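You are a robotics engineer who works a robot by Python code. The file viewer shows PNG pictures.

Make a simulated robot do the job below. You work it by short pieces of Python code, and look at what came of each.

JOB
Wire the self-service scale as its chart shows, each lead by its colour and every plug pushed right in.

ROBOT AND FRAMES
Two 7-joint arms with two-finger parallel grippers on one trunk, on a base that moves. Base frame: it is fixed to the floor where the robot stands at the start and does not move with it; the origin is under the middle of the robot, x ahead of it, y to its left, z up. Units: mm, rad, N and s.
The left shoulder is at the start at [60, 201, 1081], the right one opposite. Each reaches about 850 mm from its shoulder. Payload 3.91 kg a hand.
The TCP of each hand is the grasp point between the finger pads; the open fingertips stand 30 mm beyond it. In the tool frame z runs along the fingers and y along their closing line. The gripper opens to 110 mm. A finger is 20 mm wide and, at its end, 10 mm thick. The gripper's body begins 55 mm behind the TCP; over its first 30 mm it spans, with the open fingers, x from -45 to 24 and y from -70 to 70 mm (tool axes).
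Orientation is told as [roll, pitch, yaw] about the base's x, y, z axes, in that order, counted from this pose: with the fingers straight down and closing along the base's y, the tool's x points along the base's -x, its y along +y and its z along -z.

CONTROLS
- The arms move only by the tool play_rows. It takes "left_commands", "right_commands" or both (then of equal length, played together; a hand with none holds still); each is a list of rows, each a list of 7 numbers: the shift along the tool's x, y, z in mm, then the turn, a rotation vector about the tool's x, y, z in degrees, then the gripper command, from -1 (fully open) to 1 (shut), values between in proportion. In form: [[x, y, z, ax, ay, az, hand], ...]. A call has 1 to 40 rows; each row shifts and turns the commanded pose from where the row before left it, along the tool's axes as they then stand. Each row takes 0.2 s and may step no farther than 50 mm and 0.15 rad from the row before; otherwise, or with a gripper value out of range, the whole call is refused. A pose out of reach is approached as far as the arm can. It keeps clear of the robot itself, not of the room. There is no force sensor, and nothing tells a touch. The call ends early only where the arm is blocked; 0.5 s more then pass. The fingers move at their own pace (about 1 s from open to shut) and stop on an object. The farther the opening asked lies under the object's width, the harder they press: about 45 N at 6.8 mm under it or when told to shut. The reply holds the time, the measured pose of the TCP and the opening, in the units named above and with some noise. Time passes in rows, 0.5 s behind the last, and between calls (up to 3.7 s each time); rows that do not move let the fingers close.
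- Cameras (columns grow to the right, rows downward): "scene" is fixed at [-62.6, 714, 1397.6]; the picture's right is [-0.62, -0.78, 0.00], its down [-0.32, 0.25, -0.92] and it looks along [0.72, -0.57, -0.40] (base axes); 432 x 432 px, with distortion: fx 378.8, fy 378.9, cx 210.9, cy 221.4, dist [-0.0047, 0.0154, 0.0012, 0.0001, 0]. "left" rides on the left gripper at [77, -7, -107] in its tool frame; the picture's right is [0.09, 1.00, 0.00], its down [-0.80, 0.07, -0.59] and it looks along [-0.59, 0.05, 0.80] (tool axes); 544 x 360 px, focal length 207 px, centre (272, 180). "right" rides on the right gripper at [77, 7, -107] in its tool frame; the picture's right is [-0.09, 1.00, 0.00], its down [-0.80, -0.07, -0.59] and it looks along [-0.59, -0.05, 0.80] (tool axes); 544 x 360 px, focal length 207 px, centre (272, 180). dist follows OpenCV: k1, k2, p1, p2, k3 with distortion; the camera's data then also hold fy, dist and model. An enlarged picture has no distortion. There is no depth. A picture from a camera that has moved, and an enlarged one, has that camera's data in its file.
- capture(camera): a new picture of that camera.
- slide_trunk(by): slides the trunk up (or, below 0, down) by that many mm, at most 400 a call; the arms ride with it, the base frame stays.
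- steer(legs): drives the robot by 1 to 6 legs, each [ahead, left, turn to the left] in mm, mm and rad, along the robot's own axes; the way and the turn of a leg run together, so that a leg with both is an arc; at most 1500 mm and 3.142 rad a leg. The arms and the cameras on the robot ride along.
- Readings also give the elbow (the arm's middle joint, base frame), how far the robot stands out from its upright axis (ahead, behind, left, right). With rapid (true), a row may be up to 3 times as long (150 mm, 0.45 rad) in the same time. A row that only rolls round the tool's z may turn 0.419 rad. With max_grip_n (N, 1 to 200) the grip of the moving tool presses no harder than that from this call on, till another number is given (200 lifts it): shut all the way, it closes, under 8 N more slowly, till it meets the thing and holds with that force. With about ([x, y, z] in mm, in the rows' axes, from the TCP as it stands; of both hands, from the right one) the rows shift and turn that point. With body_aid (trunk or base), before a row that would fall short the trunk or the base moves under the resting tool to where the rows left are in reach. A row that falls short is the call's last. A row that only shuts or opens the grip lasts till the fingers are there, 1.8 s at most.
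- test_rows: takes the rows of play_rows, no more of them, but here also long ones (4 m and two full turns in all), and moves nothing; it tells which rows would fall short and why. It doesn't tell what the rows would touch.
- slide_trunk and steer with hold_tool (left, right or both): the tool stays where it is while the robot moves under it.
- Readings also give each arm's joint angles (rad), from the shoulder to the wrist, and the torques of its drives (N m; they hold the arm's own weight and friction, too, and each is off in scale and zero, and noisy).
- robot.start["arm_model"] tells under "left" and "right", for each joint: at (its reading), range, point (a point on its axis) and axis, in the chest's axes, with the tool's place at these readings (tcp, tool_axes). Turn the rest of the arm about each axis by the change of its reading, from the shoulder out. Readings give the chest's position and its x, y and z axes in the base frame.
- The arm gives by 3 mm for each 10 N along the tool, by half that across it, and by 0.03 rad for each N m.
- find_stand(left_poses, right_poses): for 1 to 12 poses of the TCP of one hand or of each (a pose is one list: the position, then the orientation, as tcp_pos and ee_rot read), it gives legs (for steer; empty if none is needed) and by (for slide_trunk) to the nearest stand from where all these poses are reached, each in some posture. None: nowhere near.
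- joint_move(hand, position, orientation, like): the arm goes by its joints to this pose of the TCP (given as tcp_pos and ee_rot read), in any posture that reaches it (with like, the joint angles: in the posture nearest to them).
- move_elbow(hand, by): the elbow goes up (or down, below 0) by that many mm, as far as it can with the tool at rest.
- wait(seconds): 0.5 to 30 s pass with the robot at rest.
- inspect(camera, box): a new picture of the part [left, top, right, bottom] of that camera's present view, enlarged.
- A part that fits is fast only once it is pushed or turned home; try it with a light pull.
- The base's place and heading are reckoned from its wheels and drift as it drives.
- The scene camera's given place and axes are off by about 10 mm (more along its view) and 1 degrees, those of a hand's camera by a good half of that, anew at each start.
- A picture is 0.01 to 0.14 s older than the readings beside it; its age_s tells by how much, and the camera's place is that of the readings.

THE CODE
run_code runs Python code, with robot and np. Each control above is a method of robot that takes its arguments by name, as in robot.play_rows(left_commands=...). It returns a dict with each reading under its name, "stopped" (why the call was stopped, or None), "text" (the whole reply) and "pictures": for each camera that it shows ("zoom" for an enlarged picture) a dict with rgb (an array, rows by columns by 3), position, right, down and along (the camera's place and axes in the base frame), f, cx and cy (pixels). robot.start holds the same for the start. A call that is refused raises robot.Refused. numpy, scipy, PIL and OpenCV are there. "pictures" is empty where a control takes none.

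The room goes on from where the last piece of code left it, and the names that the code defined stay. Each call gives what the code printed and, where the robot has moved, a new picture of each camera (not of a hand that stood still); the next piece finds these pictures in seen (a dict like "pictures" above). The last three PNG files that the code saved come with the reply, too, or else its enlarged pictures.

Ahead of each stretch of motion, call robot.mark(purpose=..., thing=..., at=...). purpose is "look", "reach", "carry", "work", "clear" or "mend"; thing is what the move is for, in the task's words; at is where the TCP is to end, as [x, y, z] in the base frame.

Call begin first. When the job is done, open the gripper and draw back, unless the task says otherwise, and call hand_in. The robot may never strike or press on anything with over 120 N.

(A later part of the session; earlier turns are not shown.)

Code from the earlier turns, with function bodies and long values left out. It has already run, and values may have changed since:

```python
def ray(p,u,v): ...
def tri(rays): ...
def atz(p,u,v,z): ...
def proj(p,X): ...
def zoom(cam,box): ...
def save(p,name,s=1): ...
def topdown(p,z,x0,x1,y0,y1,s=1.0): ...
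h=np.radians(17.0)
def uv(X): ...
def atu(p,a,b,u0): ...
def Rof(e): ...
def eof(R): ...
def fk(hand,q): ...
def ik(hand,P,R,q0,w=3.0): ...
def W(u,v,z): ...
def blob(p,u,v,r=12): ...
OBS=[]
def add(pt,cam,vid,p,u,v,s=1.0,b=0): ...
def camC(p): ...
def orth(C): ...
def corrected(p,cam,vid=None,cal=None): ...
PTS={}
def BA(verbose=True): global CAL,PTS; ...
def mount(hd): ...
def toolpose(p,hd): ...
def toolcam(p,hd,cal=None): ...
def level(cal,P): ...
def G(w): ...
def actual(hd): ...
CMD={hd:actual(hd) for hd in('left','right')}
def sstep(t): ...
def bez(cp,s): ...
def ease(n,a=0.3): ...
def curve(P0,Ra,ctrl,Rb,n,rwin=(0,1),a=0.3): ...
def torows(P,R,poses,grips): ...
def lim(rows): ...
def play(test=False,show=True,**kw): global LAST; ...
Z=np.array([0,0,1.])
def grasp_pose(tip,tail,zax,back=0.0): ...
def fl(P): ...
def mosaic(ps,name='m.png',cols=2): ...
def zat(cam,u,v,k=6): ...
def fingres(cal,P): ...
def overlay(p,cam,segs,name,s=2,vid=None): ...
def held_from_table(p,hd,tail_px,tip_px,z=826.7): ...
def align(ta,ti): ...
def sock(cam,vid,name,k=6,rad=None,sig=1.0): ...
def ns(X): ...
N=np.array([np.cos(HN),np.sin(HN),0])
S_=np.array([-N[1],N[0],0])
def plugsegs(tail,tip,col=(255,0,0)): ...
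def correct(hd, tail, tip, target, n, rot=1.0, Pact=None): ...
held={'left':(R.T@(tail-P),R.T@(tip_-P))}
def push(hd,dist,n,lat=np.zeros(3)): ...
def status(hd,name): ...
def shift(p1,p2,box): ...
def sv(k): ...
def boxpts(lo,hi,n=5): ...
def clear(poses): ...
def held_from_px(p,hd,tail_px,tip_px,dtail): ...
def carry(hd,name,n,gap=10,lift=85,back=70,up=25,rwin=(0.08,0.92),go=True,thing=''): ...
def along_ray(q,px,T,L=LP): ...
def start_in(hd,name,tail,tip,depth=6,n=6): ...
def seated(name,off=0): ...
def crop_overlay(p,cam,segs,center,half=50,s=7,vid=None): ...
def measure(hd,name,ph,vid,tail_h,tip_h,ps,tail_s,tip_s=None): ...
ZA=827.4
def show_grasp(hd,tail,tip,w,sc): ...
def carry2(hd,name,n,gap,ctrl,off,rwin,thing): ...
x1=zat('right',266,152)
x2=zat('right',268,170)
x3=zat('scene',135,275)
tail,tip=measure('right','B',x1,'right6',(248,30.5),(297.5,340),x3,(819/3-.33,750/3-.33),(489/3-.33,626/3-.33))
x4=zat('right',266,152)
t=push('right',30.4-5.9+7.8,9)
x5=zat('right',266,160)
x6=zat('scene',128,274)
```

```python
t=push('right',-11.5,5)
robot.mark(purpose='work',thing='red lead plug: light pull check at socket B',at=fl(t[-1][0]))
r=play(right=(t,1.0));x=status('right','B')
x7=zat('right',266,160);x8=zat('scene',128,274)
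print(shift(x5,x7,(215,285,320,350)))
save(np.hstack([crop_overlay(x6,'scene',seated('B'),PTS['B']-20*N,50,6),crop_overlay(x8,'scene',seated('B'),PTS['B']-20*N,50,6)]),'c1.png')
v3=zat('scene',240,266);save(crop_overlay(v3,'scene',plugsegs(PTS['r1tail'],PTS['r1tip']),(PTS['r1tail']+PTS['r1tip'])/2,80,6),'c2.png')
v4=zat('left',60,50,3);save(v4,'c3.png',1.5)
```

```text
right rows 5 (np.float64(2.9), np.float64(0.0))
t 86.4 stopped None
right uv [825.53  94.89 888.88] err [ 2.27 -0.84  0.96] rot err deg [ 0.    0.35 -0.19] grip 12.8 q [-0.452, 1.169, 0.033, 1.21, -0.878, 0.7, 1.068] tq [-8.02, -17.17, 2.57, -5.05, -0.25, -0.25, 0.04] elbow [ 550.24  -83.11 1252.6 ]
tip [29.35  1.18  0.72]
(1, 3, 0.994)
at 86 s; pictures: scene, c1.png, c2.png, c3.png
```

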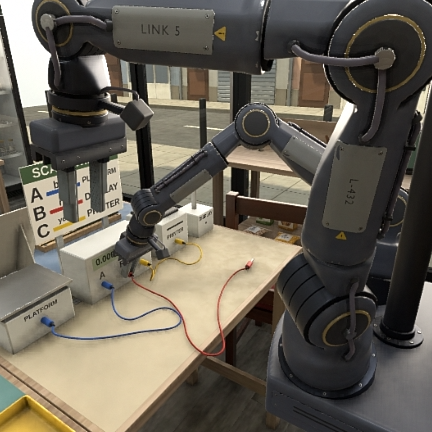

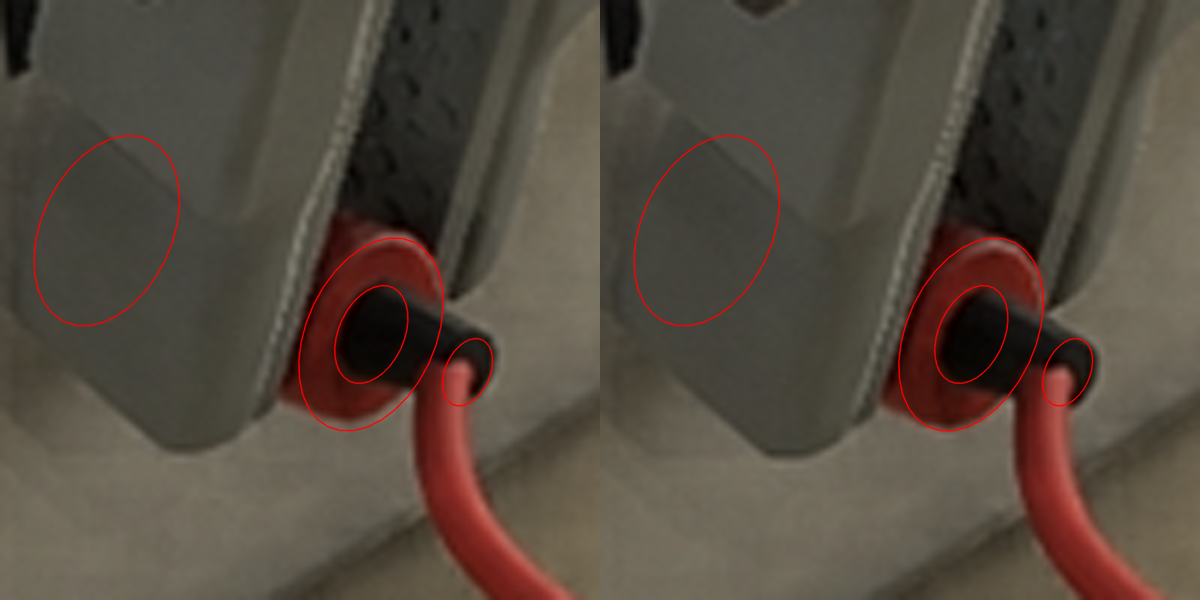

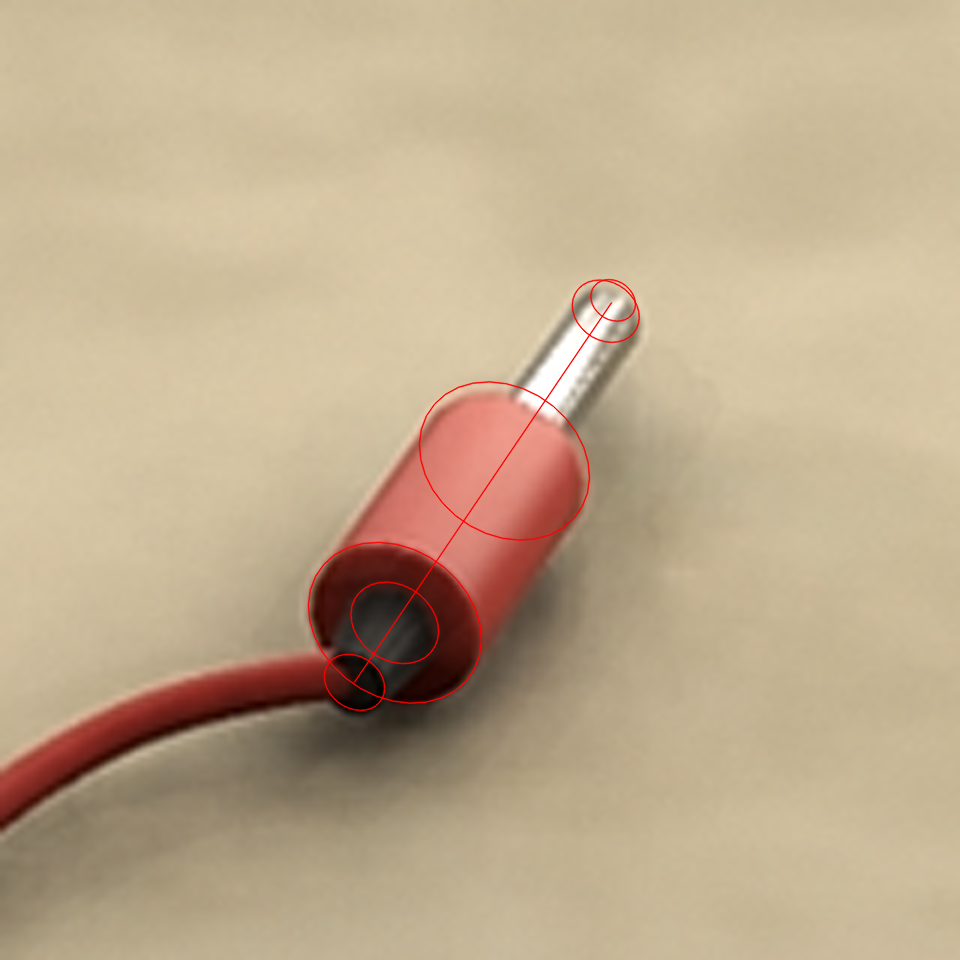

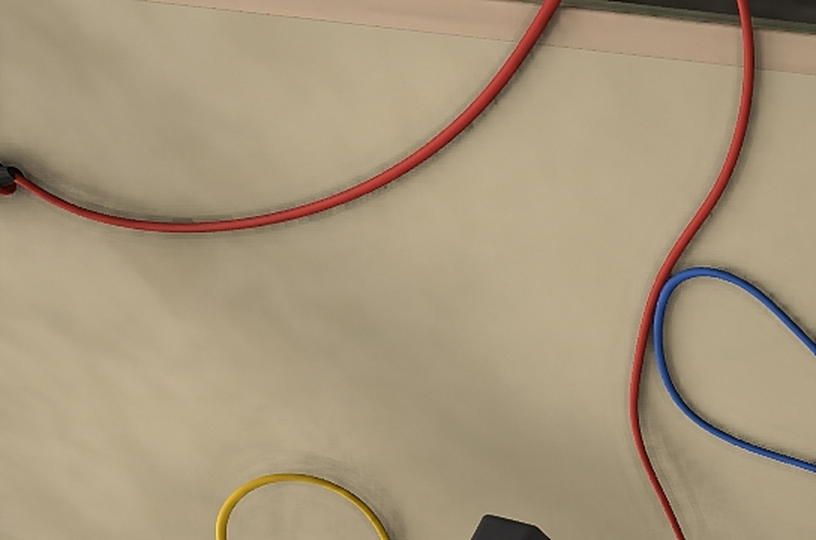

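```python
Pr,Rr_,dr=grasp_pose(PTS['r1tip'],PTS['r1tail'],ZA+1.0,back=3.0);print(uv(Pr),np.degrees(eof(Rr_)))
Pg=Pr+W(1.0,2.8,-0.2)
Pc,Rc=CMD['right']
t=curve(Pc,Rc,[Pc-130*Rc[:,2],Pg-150*Rr_[:,2],Pg],Rr_,22,(0.14,0.8))
print(clear(t[2:]));rr=play(test=True,right=(t,G(32)))
if 'every row' in rr['text'] and min(clear(t[2:]).values())>5 and lim(torows(Pc,Rc,t,0))[1]<0.15:
    robot.mark(purpose='clear',thing='red lead plug in socket B',at=fl(Pc))
    r=play(right=([(Pc,Rc)],G(32)))
    robot.mark(purpose='reach',thing='red lead, second plug',at=fl(Pg))
    r=play(right=(t,G(32)))
    y1_,y2_=show_grasp('right',PTS['r1tail'],PTS['r1tip'],32,(246,260))
```

```text
[ 605.15 -161.33  853.3 ] [ -0.   -25.   -63.74]
{'main': 19.4, 'plat': 123.3, 'pan': 107.3, 'pr': 102.3, 'di': 195.5, 'head': 216.4, 'chart': 129.4}
right rows 22 (np.float64(24.4), np.float64(0.124))
every row is in reach
right rows 1 (np.float64(0.0), np.float64(0.0))
t 87.3 stopped None
right uv [824.52  94.01 890.81] err [ 1.26 -1.72  2.89] rot err deg [ 0.25 -0.03 -0.31] grip 31.9 q [-0.457, 1.164, 0.028, 1.22, -0.883, 0.688, 1.08] tq [-6.27, -16.21, 1.94, -5.51, -0.29, -0.25, -0.02] elbow [ 549.98  -78.84 1255.2 ]
right rows 22 (np.float64(24.4), np.float64(0.124))
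t 92.0 stopped None
right uv [ 605.88 -158.06  853.13] err [-0.27  0.47  0.03] rot err deg [0.17 0.14 0.17] grip 31.9 q [-0.614, 0.887, -0.485, 2.059, -0.812, 0.56, 2.421] tq [-4.87, -10.43, -0.35, -2.51, -0.19, 0.32, 0.03] elbow [ 482.72  -93.62 1331.3 ]
at 92 s; pictures: scene, right, c1.png, c2.png
```

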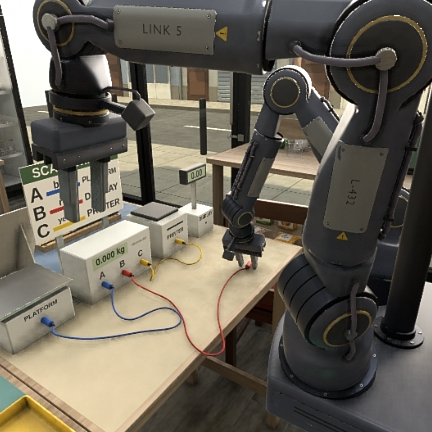

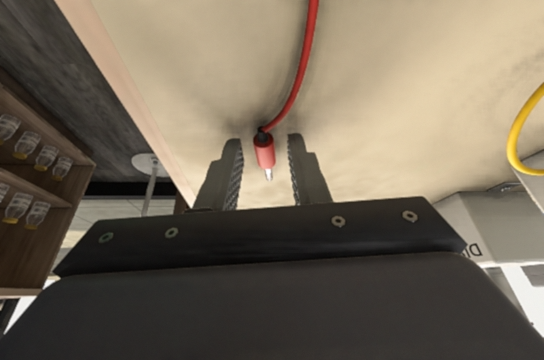

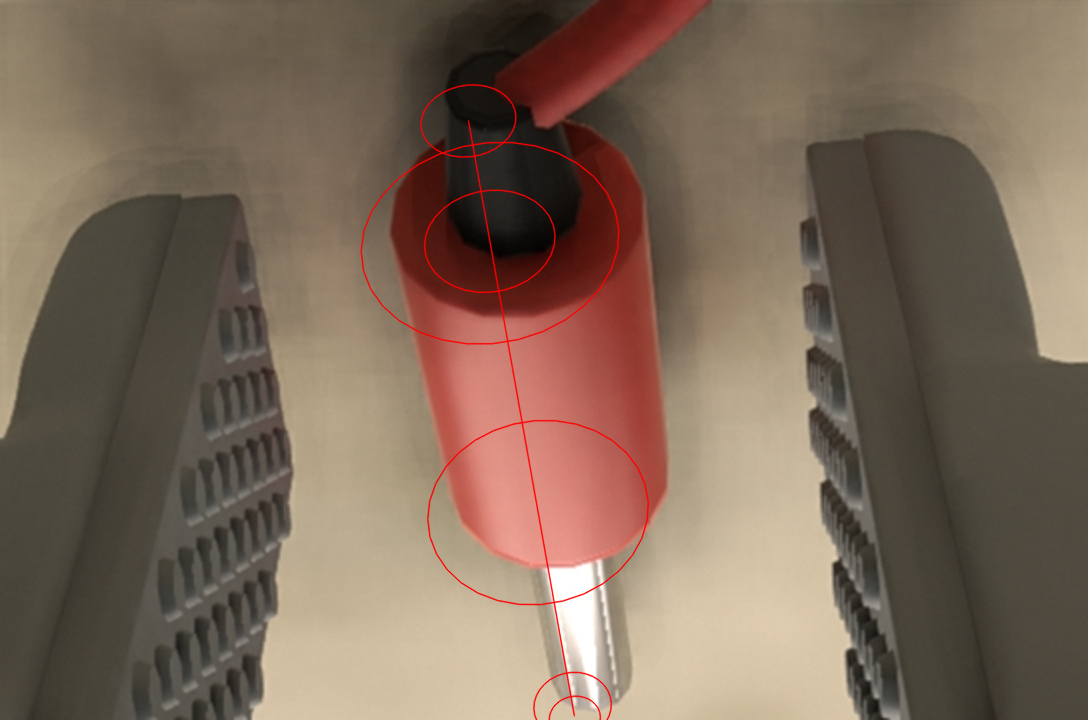

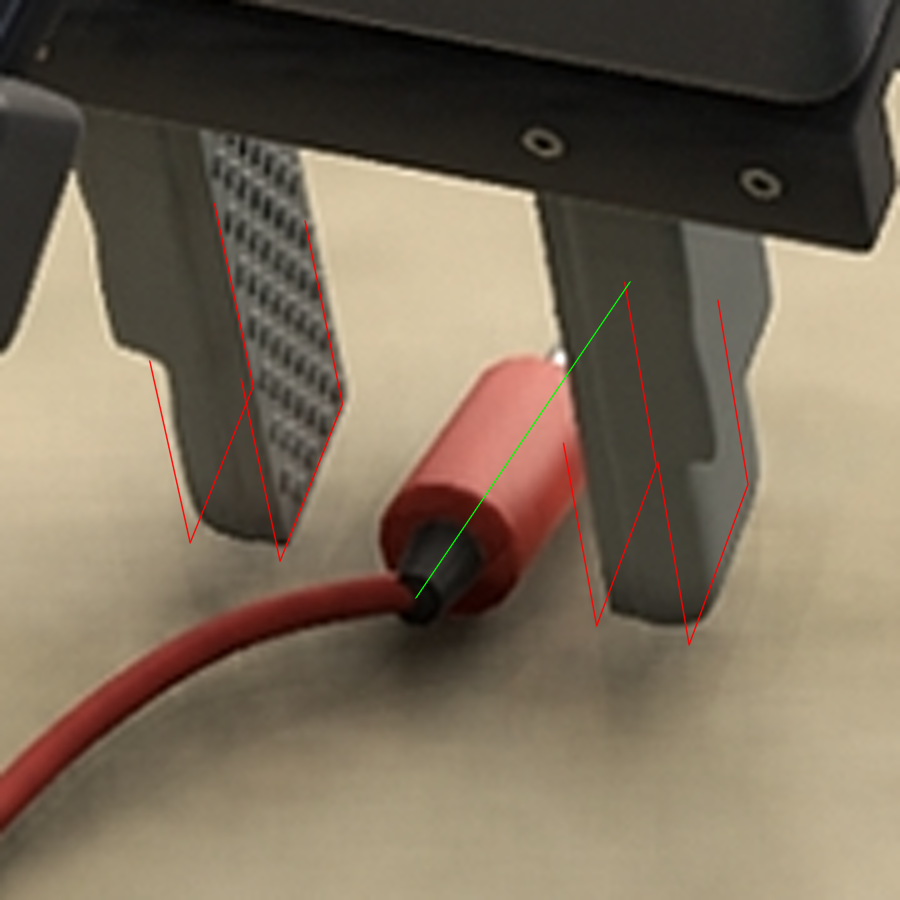

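```python
Pc,Rc=CMD['right'];Pn=Pc+1.8*dr-0.8*Z
robot.mark(purpose='reach',thing='red lead, second plug',at=fl(Pn))
r=play(right=([(Pn,Rc),(Pn,Rc)],[G(27),1.0]))
y3=zat('right',266,152);save(y3,'c1.png',2)
```

```text
right rows 2 (np.float64(2.0), np.float64(0.0))
t 92.9 stopped None
right uv [ 604.89 -159.72  854.07] err [-1.55  0.59  1.77] rot err deg [0.13 0.32 0.07] grip 13.4 q [-0.613, 0.888, -0.487, 2.061, -0.813, 0.557, 2.421] tq [-4.55, -10.27, -0.45, -2.32, -0.16, 0.34, 0.02] elbow [ 486.21  -95.21 1334.7 ]
at 93 s; pictures: scene, right, c1.png
```

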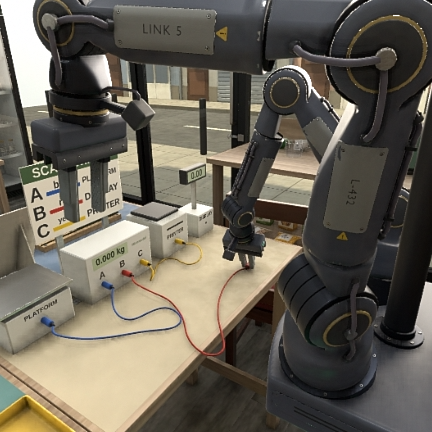

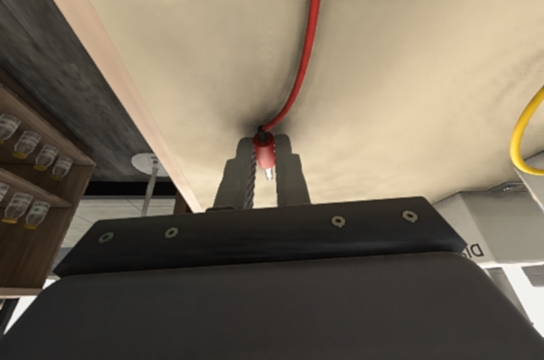

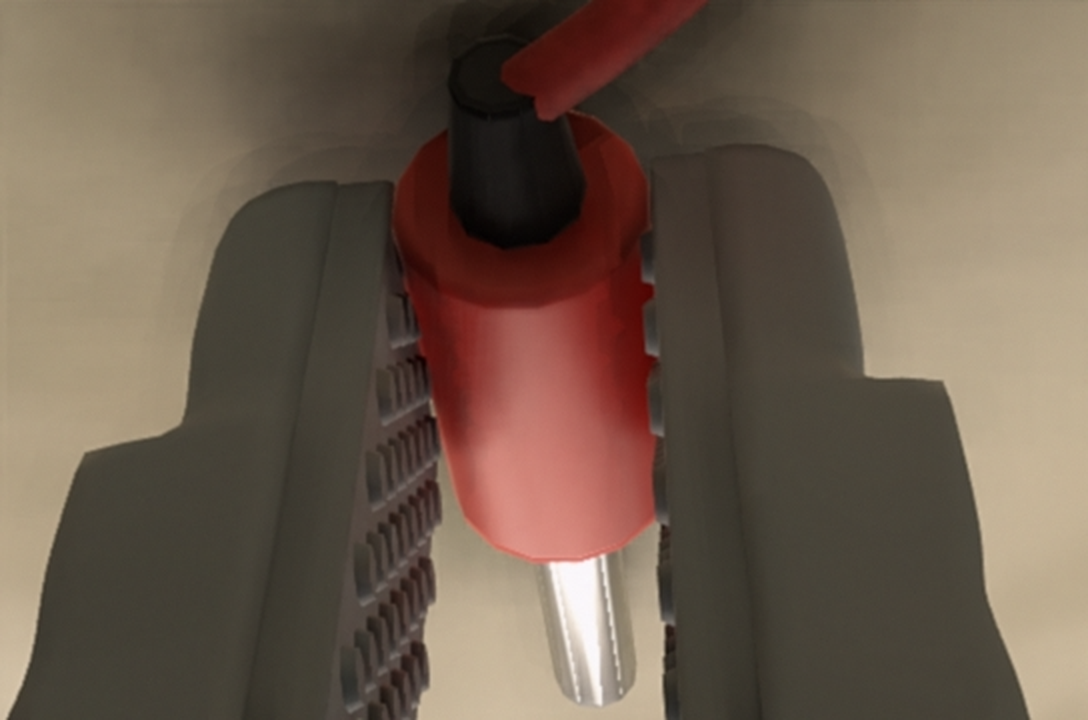

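```python
held['right']=held_from_px(y3,'right',(249.5,38),(298.5,344.5),136.5);print(held['right'])
r=carry2('right','DI',20,11,(75*Z,-110*N+25*Z),W(0.6,0.8,-0.3),(0.08,0.8),'red lead plug to the DISPLAY socket')
status('right','DI')
aa1=zat('right',266,152);aa2=zat('right',268,170);aa3=zat('scene',218,225)
save(aa1,'c1.png',2);save(aa2,'c2.png',2);save(aa3,'c3.png',3)
```

```text
(array([19.82,  0.89, 19.93]), array([-41.5 ,   0.68,  47.41]))
target [ 783.97 -297.44  888.35] [  0.   -24.15  16.67]
{'main': 198.1, 'plat': 361.5, 'pan': 348.1, 'pr': 61.6, 'di': 45.9, 'head': 74.1, 'chart': 239.6} max tip n -10.174510306336515
   [ 606.46 -160.35  854.53] [ 616.41 -217.13  829.09]
   [ 611.49 -170.4   882.13] [ 626.08 -226.15  856.65]
   [ 634.32 -207.84  903.87] [ 667.69 -254.7   878.17]
   [ 666.4  -247.28  908.27] [ 714.48 -278.68  882.33]
   [ 705.39 -279.95  904.18] [ 761.52 -291.63  878.02]
   [ 749.81 -300.03  895.42] [ 807.07 -299.67  869.13]
   [ 779.18 -304.23  888.84] [ 836.44 -303.87  862.55]
every row is in reach (np.float64(17.1), np.float64(0.124))
right rows 20 (np.float64(17.1), np.float64(0.124))
t 97.8 stopped None
right uv [ 781.55 -305.2   888.44] err [ 0.21 -0.93  0.09] rot err deg [-0.01  0.08 -0.13] grip 13.4 q [0.459, 0.714, 0.22, 1.62, -0.848, 0.422, 0.325] tq [-5.71, -13.81, 3.32, -4.48, -0.14, -0.42, 0.05] elbow [ 467.26 -339.13 1286.5 ]
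tip [-10.23  -0.26  -0.28]
at 98 s; pictures: scene, right, c1.png, c2.png, c3.png
```

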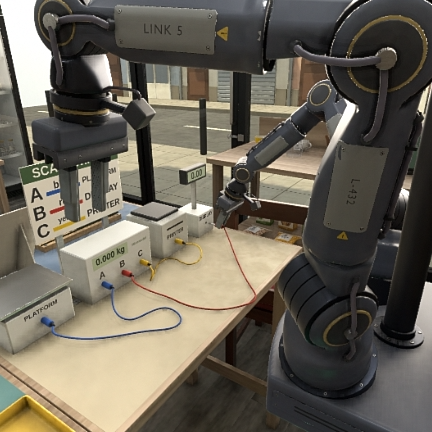

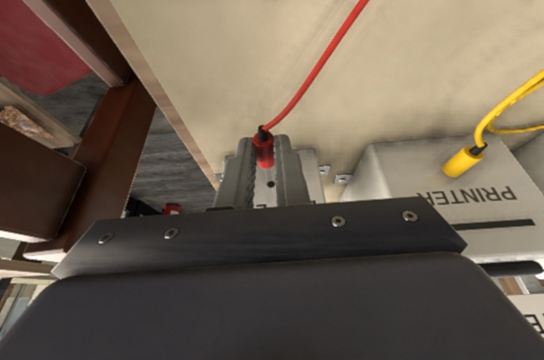

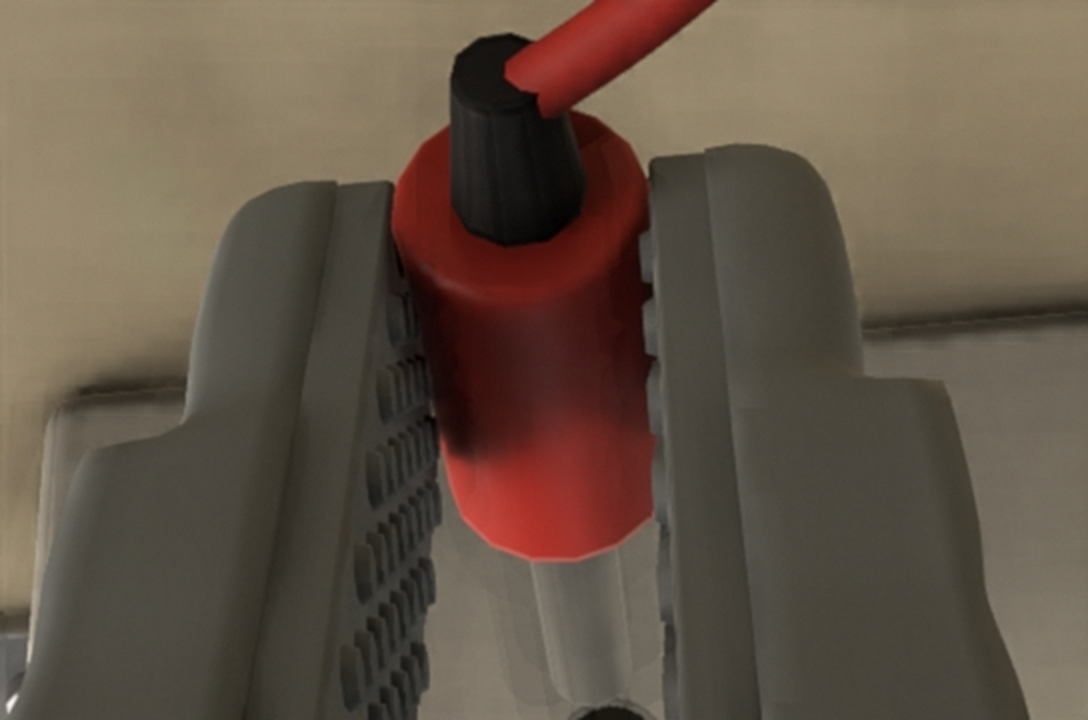

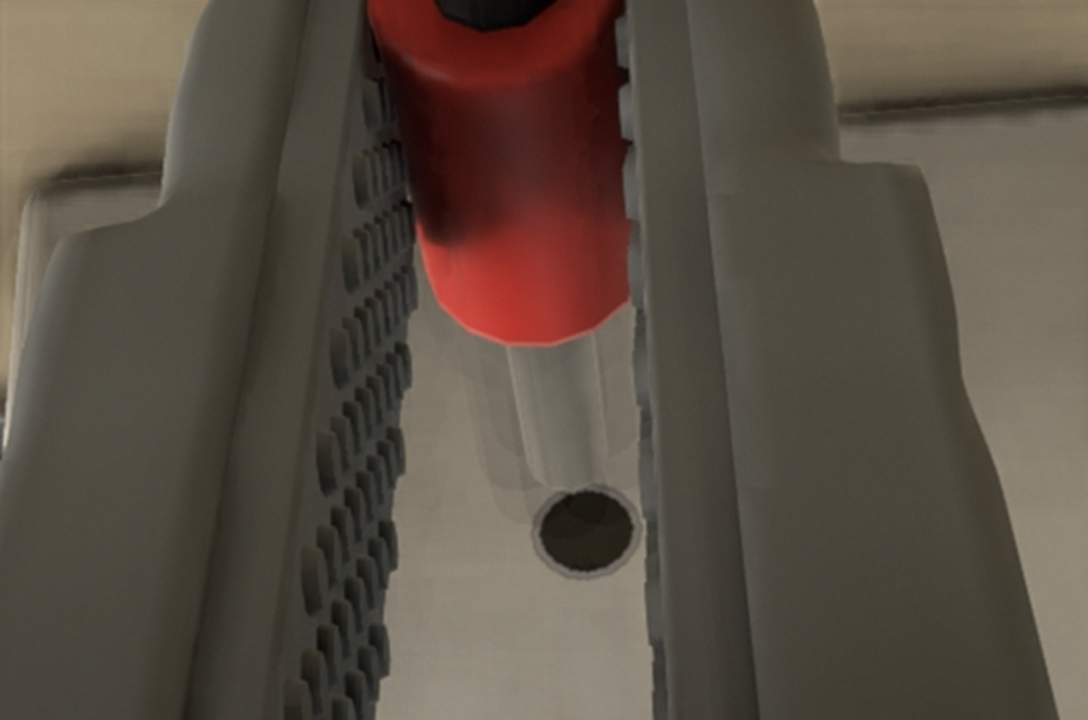

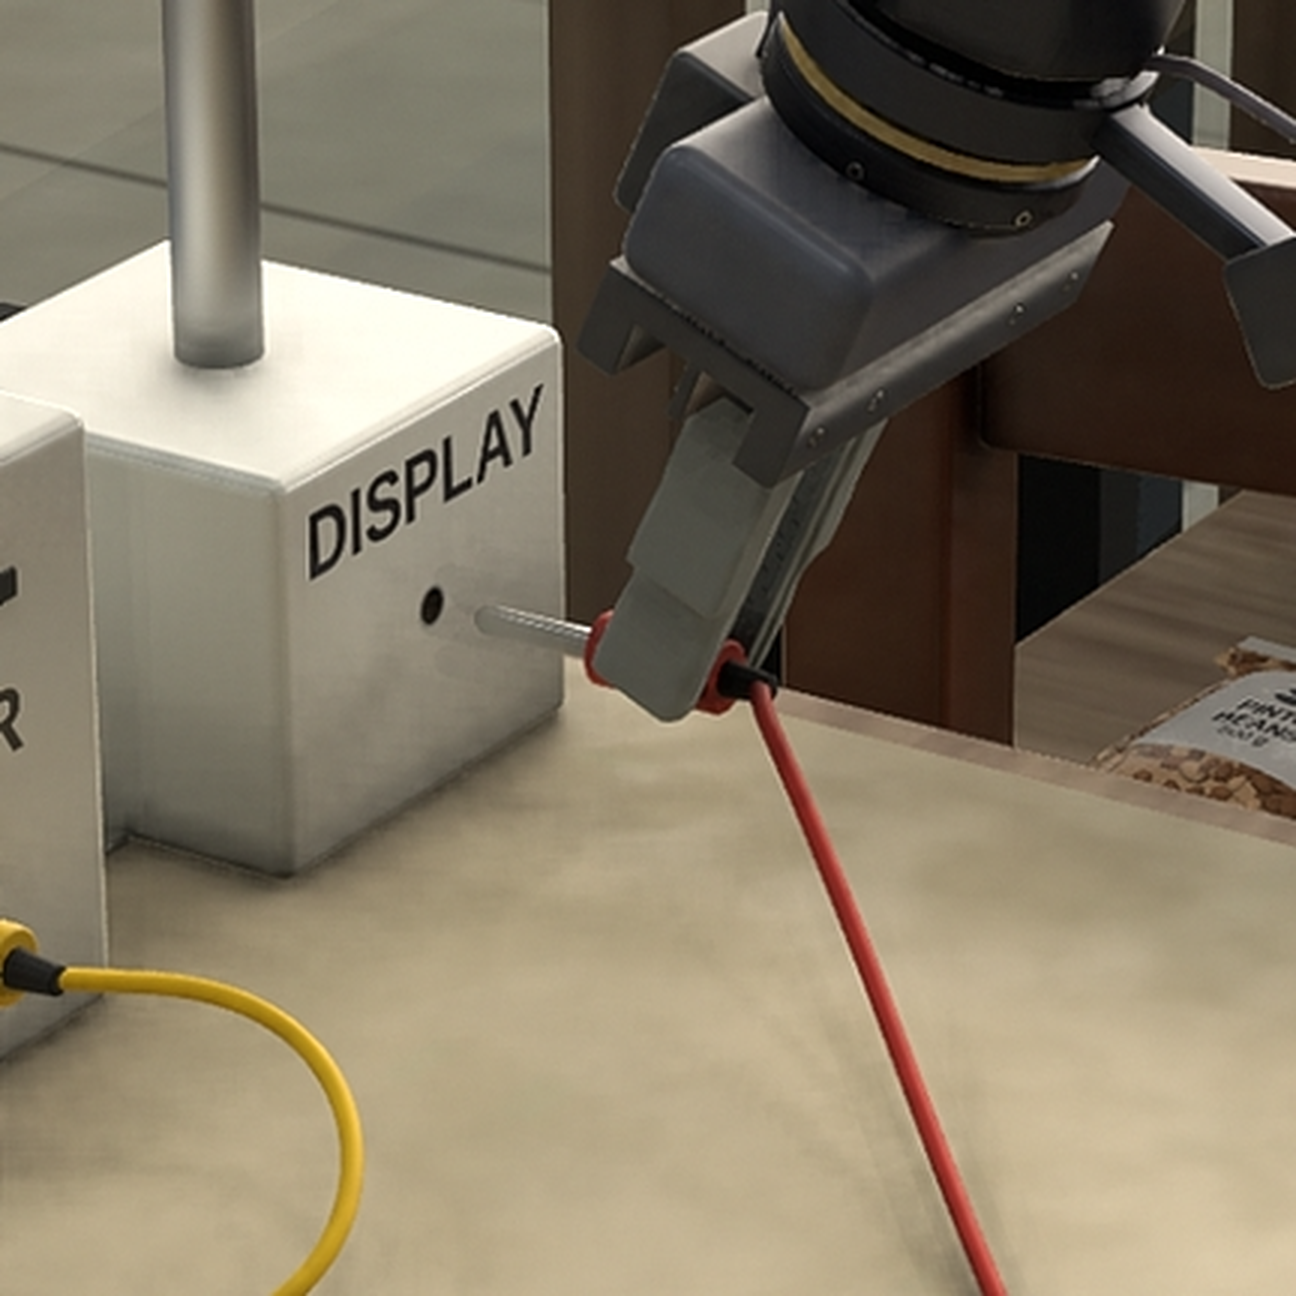

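```python
bb1=zat('scene',238,295);bb2=zat('left',45,30,3.5)
OBS.append(('DI','right','right7',aa2,586/2-.25,531/2-.25,0.7))
s=BA(False);print(CAL['right7'],ns(PTS['DI']))
tail,tip=measure('right','DI',aa1,'right7',(250.5,37),(296.5,344),aa3,(769/3-.33,686/3-.33),(477/3-.33,618/3-.33))
mosaic([bb1,bb2],'c3.png')
```

```text
[-0.    0.22 -0.   -0.   -0.   -0.  ] [ 851.57 -297.59  862.09]
tail [-78.26   0.16   1.3 ] [0.05 0.05] dist 134.98450925416907
tip by length [-11.07  -0.46   0.78]
tip tri [-10.22  -0.47  -0.13] [0.38 0.38]
at 98 s; pictures: c1.png, c2.png, c3.png
```

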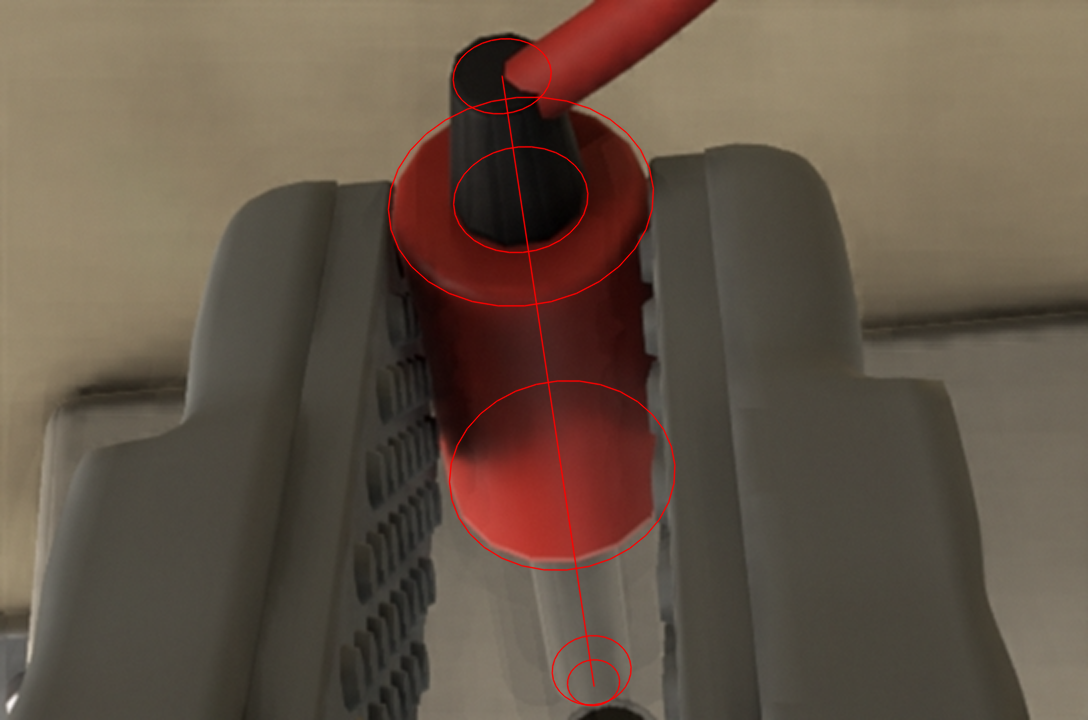

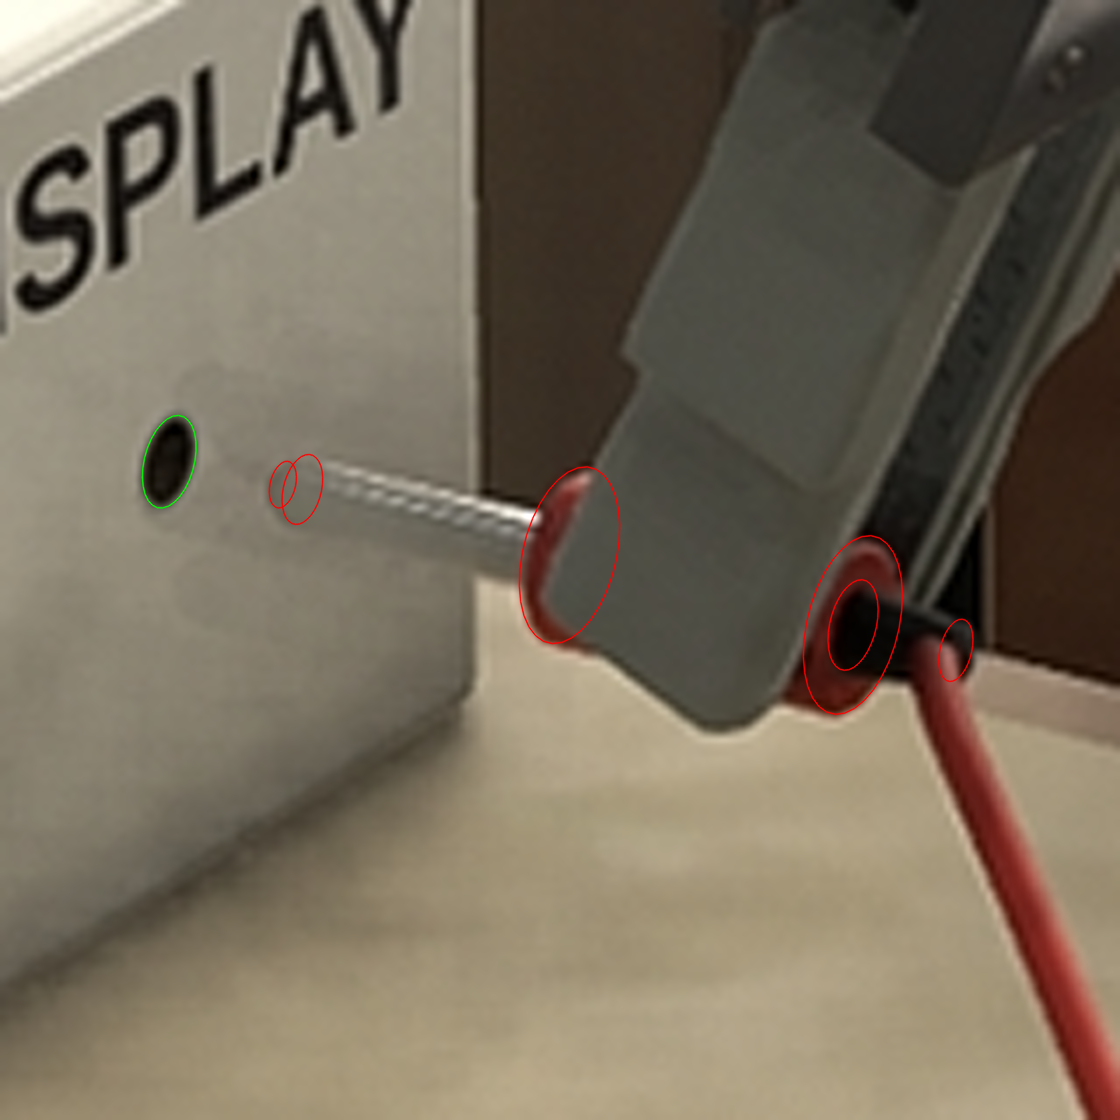

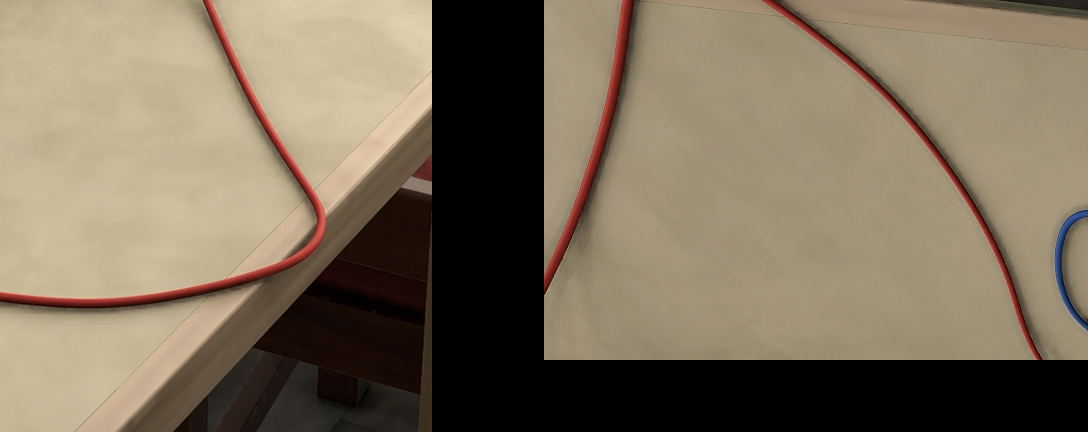

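```python
t=start_in('right','DI',tail,tip-0.2*Z,depth=5.5)
robot.mark(purpose='work',thing='red lead plug into the DISPLAY socket',at=fl(t[-1][0]))
r=play(right=(t,1.0));x=status('right','DI')
aa4=zat('right',266,152);save(aa4,'c1.png',2)
```

```text
lat [ 0.   -0.06 -1.12] fwd 15.702073108219016 rot 1.1268654391901827
right rows 6 (np.float64(3.3), np.float64(0.01))
t 99.8 stopped None
right uv [ 796.56 -304.89  888.2 ] err [-0.48 -0.42  0.97] rot err deg [-0.    0.19 -0.45] grip 13.4 q [0.454, 0.745, 0.229, 1.566, -0.841, 0.431, 0.307] tq [-7.43, -14.18, 4.42, -3.75, -0.04, -0.98, -0.05] elbow [ 477.5  -342.58 1279.6 ]
tip [4.76 0.18 0.76]
at 100 s; pictures: scene, right, c1.png
```

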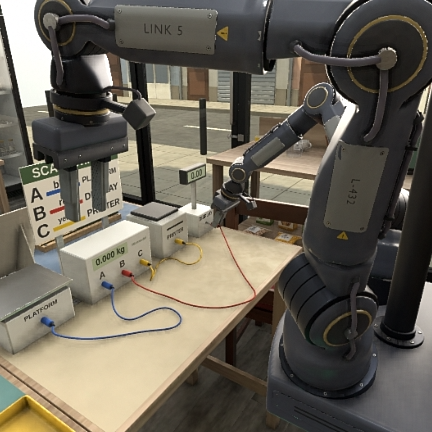

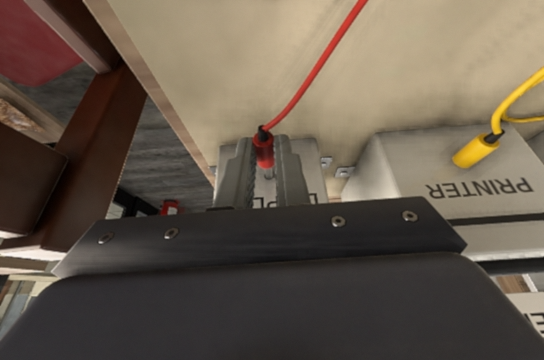

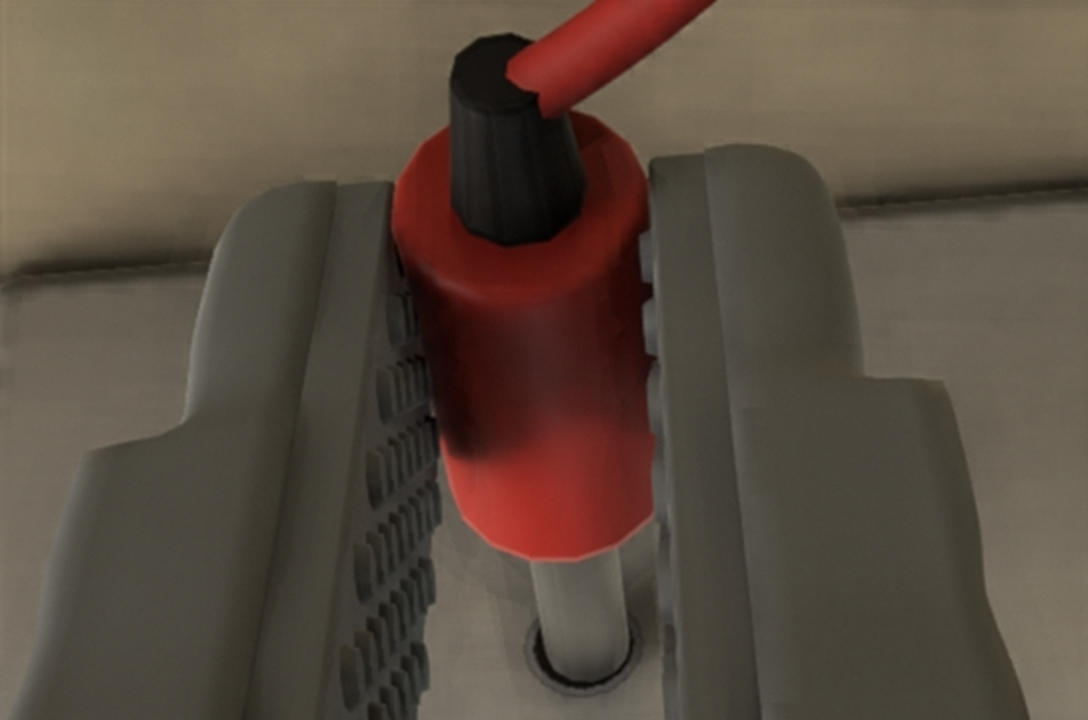

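```python
t=push('right',30.4-4.9+7.8,9,-0.3*S_-0.2*Z)
robot.mark(purpose='work',thing='red lead plug: press home in the DISPLAY socket',at=fl(t[-1][0]))
r=play(right=(t,1.0));x=status('right','DI')
aa5=zat('right',266,160);aa6=zat('scene',212,224);save(aa5,'c1.png',2)
save(crop_overlay(aa6,'scene',seated('DI'),PTS['DI']-20*N,48,8),'c2.png')
```

```text
right rows 9 (np.float64(4.7), np.float64(0.0))
t 101.7 stopped None
right uv [ 822.59 -305.52  887.93] err [-7.76 -0.46  0.9 ] rot err deg [ 0.24  1.06 -0.23] grip 13.4 q [0.452, 0.815, 0.267, 1.436, -0.803, 0.517, 0.246] tq [-8.85, -14.73, 6.18, -9.52, -0.47, -3.73, -0.08] elbow [ 487.84 -343.33 1264.3 ]
tip [30.39  0.1  -0.37]
at 102 s; pictures: scene, right, c1.png, c2.png
```

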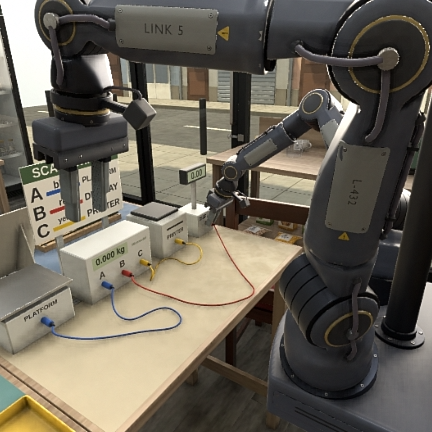

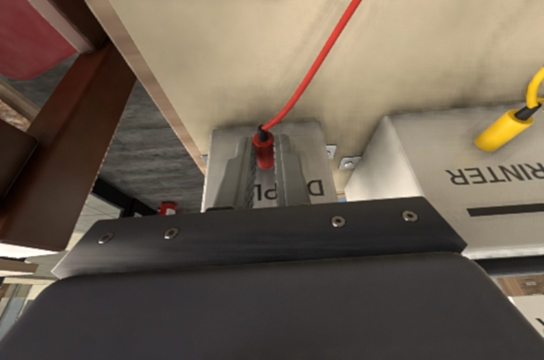

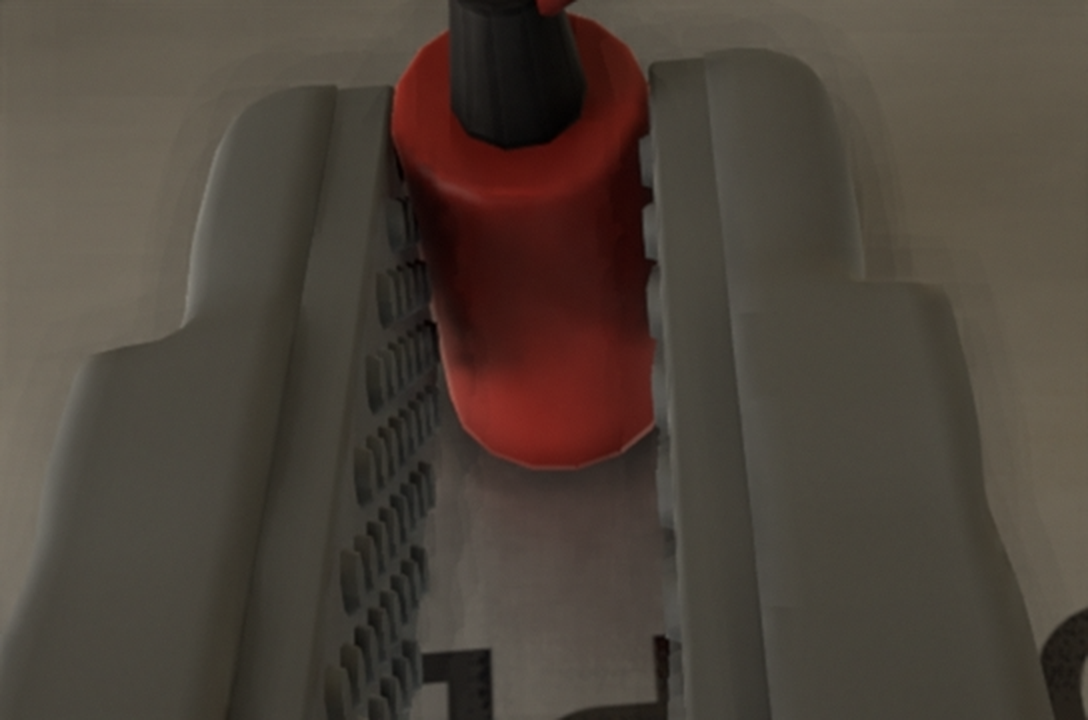

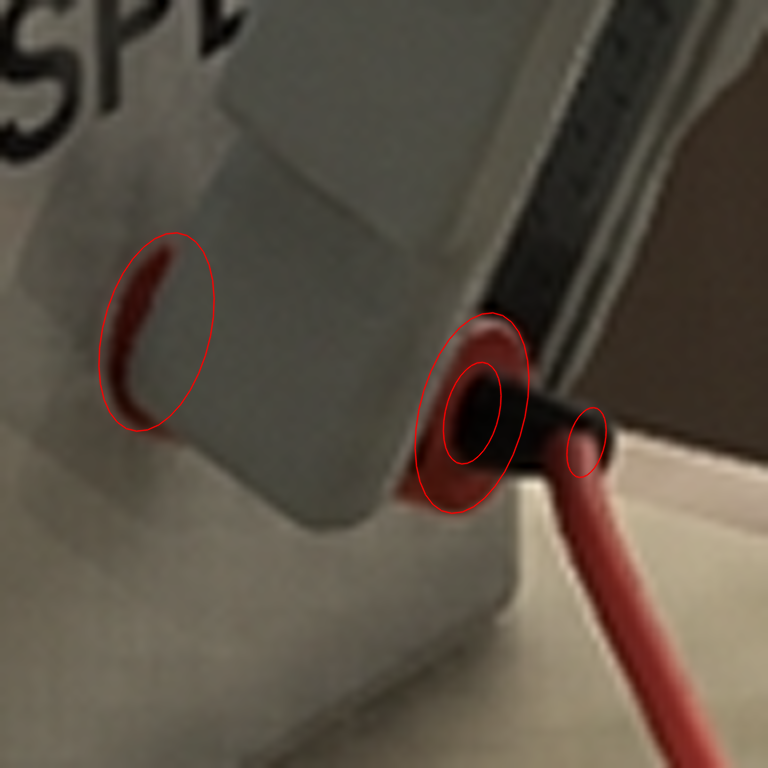

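```python
t=push('right',-11.5,5)
robot.mark(purpose='work',thing='red lead plug: light pull check at the DISPLAY socket',at=fl(t[-1][0]))
r=play(right=(t,1.0));x=status('right','DI')
aa7=zat('right',266,160);aa8=zat('scene',212,224)
print(shift(aa5,aa7,(215,310,320,355)))
save(np.hstack([crop_overlay(aa6,'scene',seated('DI'),PTS['DI']-20*N,48,7),crop_overlay(aa8,'scene',seated('DI'),PTS['DI']-20*N,48,7)]),'c1.png')
```

```text
right rows 5 (np.float64(2.9), np.float64(0.0))
t 102.8 stopped None
right uv [ 821.81 -305.28  887.05] err [ 2.97 -0.33  0.02] rot err deg [-0.04  0.17 -0.28] grip 13.4 q [0.447, 0.798, 0.25, 1.466, -0.815, 0.48, 0.269] tq [-7.13, -14.98, 3.99, -2.01, 0.28, 0.15, -0.05] elbow [ 490.96 -345.44 1268.8 ]
tip [30.02  0.16 -0.36]
(0, 2, 0.989)
at 103 s; pictures: scene, c1.png
```

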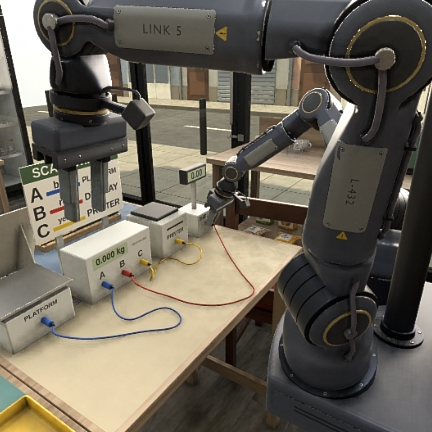

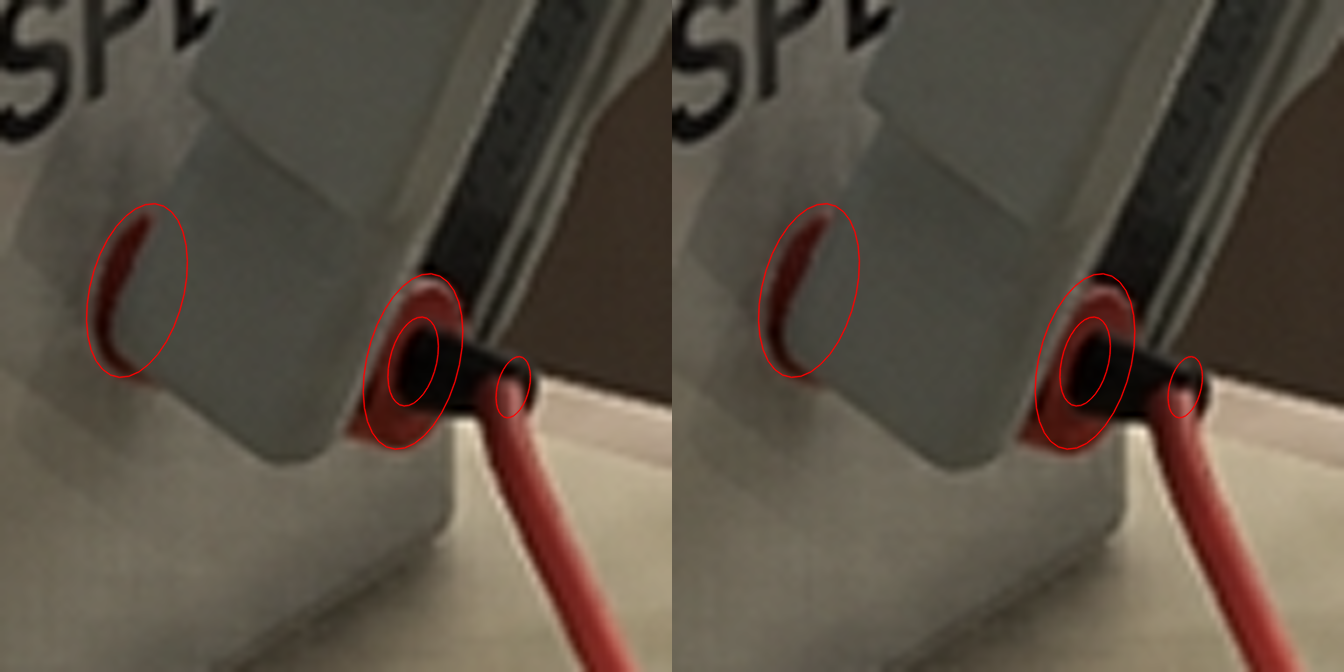

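```python
Pc,Rc=CMD['right'];restR=W(620,-230,1150);n=13
t=curve(Pc,Rc,[Pc-150*Rc[:,2],restR],Rof([0,-0.15,h]),n,(0.2,1))
gs=[G(34)+(-1-G(34))*sstep((i-3)/7) for i in range(n)]
print(clear(t[1:]));rr=play(test=True,right=(t,gs))
if 'every row' in rr['text']:
    robot.mark(purpose='clear',thing='red lead plug in the DISPLAY socket',at=fl(restR))
    r=play(right=([(Pc,Rc)],G(34)))
    r=play(right=(t,gs),left=([CMD['left']]*n,gs))
    full=robot.capture(camera='scene')['pictures']['scene'];ims=[]
    for k in('PLAT','A','B','C','PR','DI'):
        p=zat('scene',*proj(corrected(full,'scene'),PTS[k]-20*N))
        ims.append(crop_overlay(p,'scene',plugsegs(PTS[k]-37.6*N,PTS[k]+29.6*N)[:4],PTS[k]-18*N,55,5))
    save(np.vstack([np.hstack(ims[:3]),np.hstack(ims[3:])]),'c1.png')
    save(zoom('scene',[0,135,290,425]),'c2.png',2.4)
```

```text
{'main': 217.0, 'plat': 500.1, 'pan': 490.0, 'pr': 52.8, 'di': 19.1, 'head': 43.7, 'chart': 224.1}
right rows 13 (np.float64(33.5), np.float64(0.035))
every row is in reach
right rows 1 (np.float64(0.0), np.float64(0.0))
t 104.4 stopped None
right uv [ 817.09 -305.34  885.55] err [-1.75 -0.38 -1.47] rot err deg [-0.    0.21  0.2 ] grip 34.5 q [0.452, 0.796, 0.253, 1.475, -0.815, 0.475, 0.258] tq [-5.2, -15.67, 3.86, -4.89, 0.04, -0.42, -0.02] elbow [ 487.42 -343.31 1268.8 ]
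left rows 13 (np.float64(0.0), np.float64(0.0))
right rows 13 (np.float64(33.5), np.float64(0.035))
t 107.4 stopped None
left uv [ 558.86  400.29 1232.68] err [-1.14  0.29  2.68] rot err deg [ 0.12  0.2  -0.29] grip 109.4 q [0.82, -0.166, 0.579, 1.532, -0.211, 1.517, -0.284] tq [-2.42, -6.89, 0.69, -6.71, 0.04, -0.17, -0.02] elbow [ 229.26  315.14 1410.2 ]
right uv [ 618.55 -229.71 1151.05] err [-1.45  0.29  1.05] rot err deg [-0.02 -0.04  0.02] grip 109.7 q [0.391, 0.038, 0.504, 1.721, -0.398, 1.286, 0.18] tq [-2.87, -7.02, 2.7, -6.01, 0.03, -0.12, 0.03] elbow [ 281.84 -286.21 1395.2 ]
at 107 s; pictures: scene, right, left, c1.png, c2.png
```

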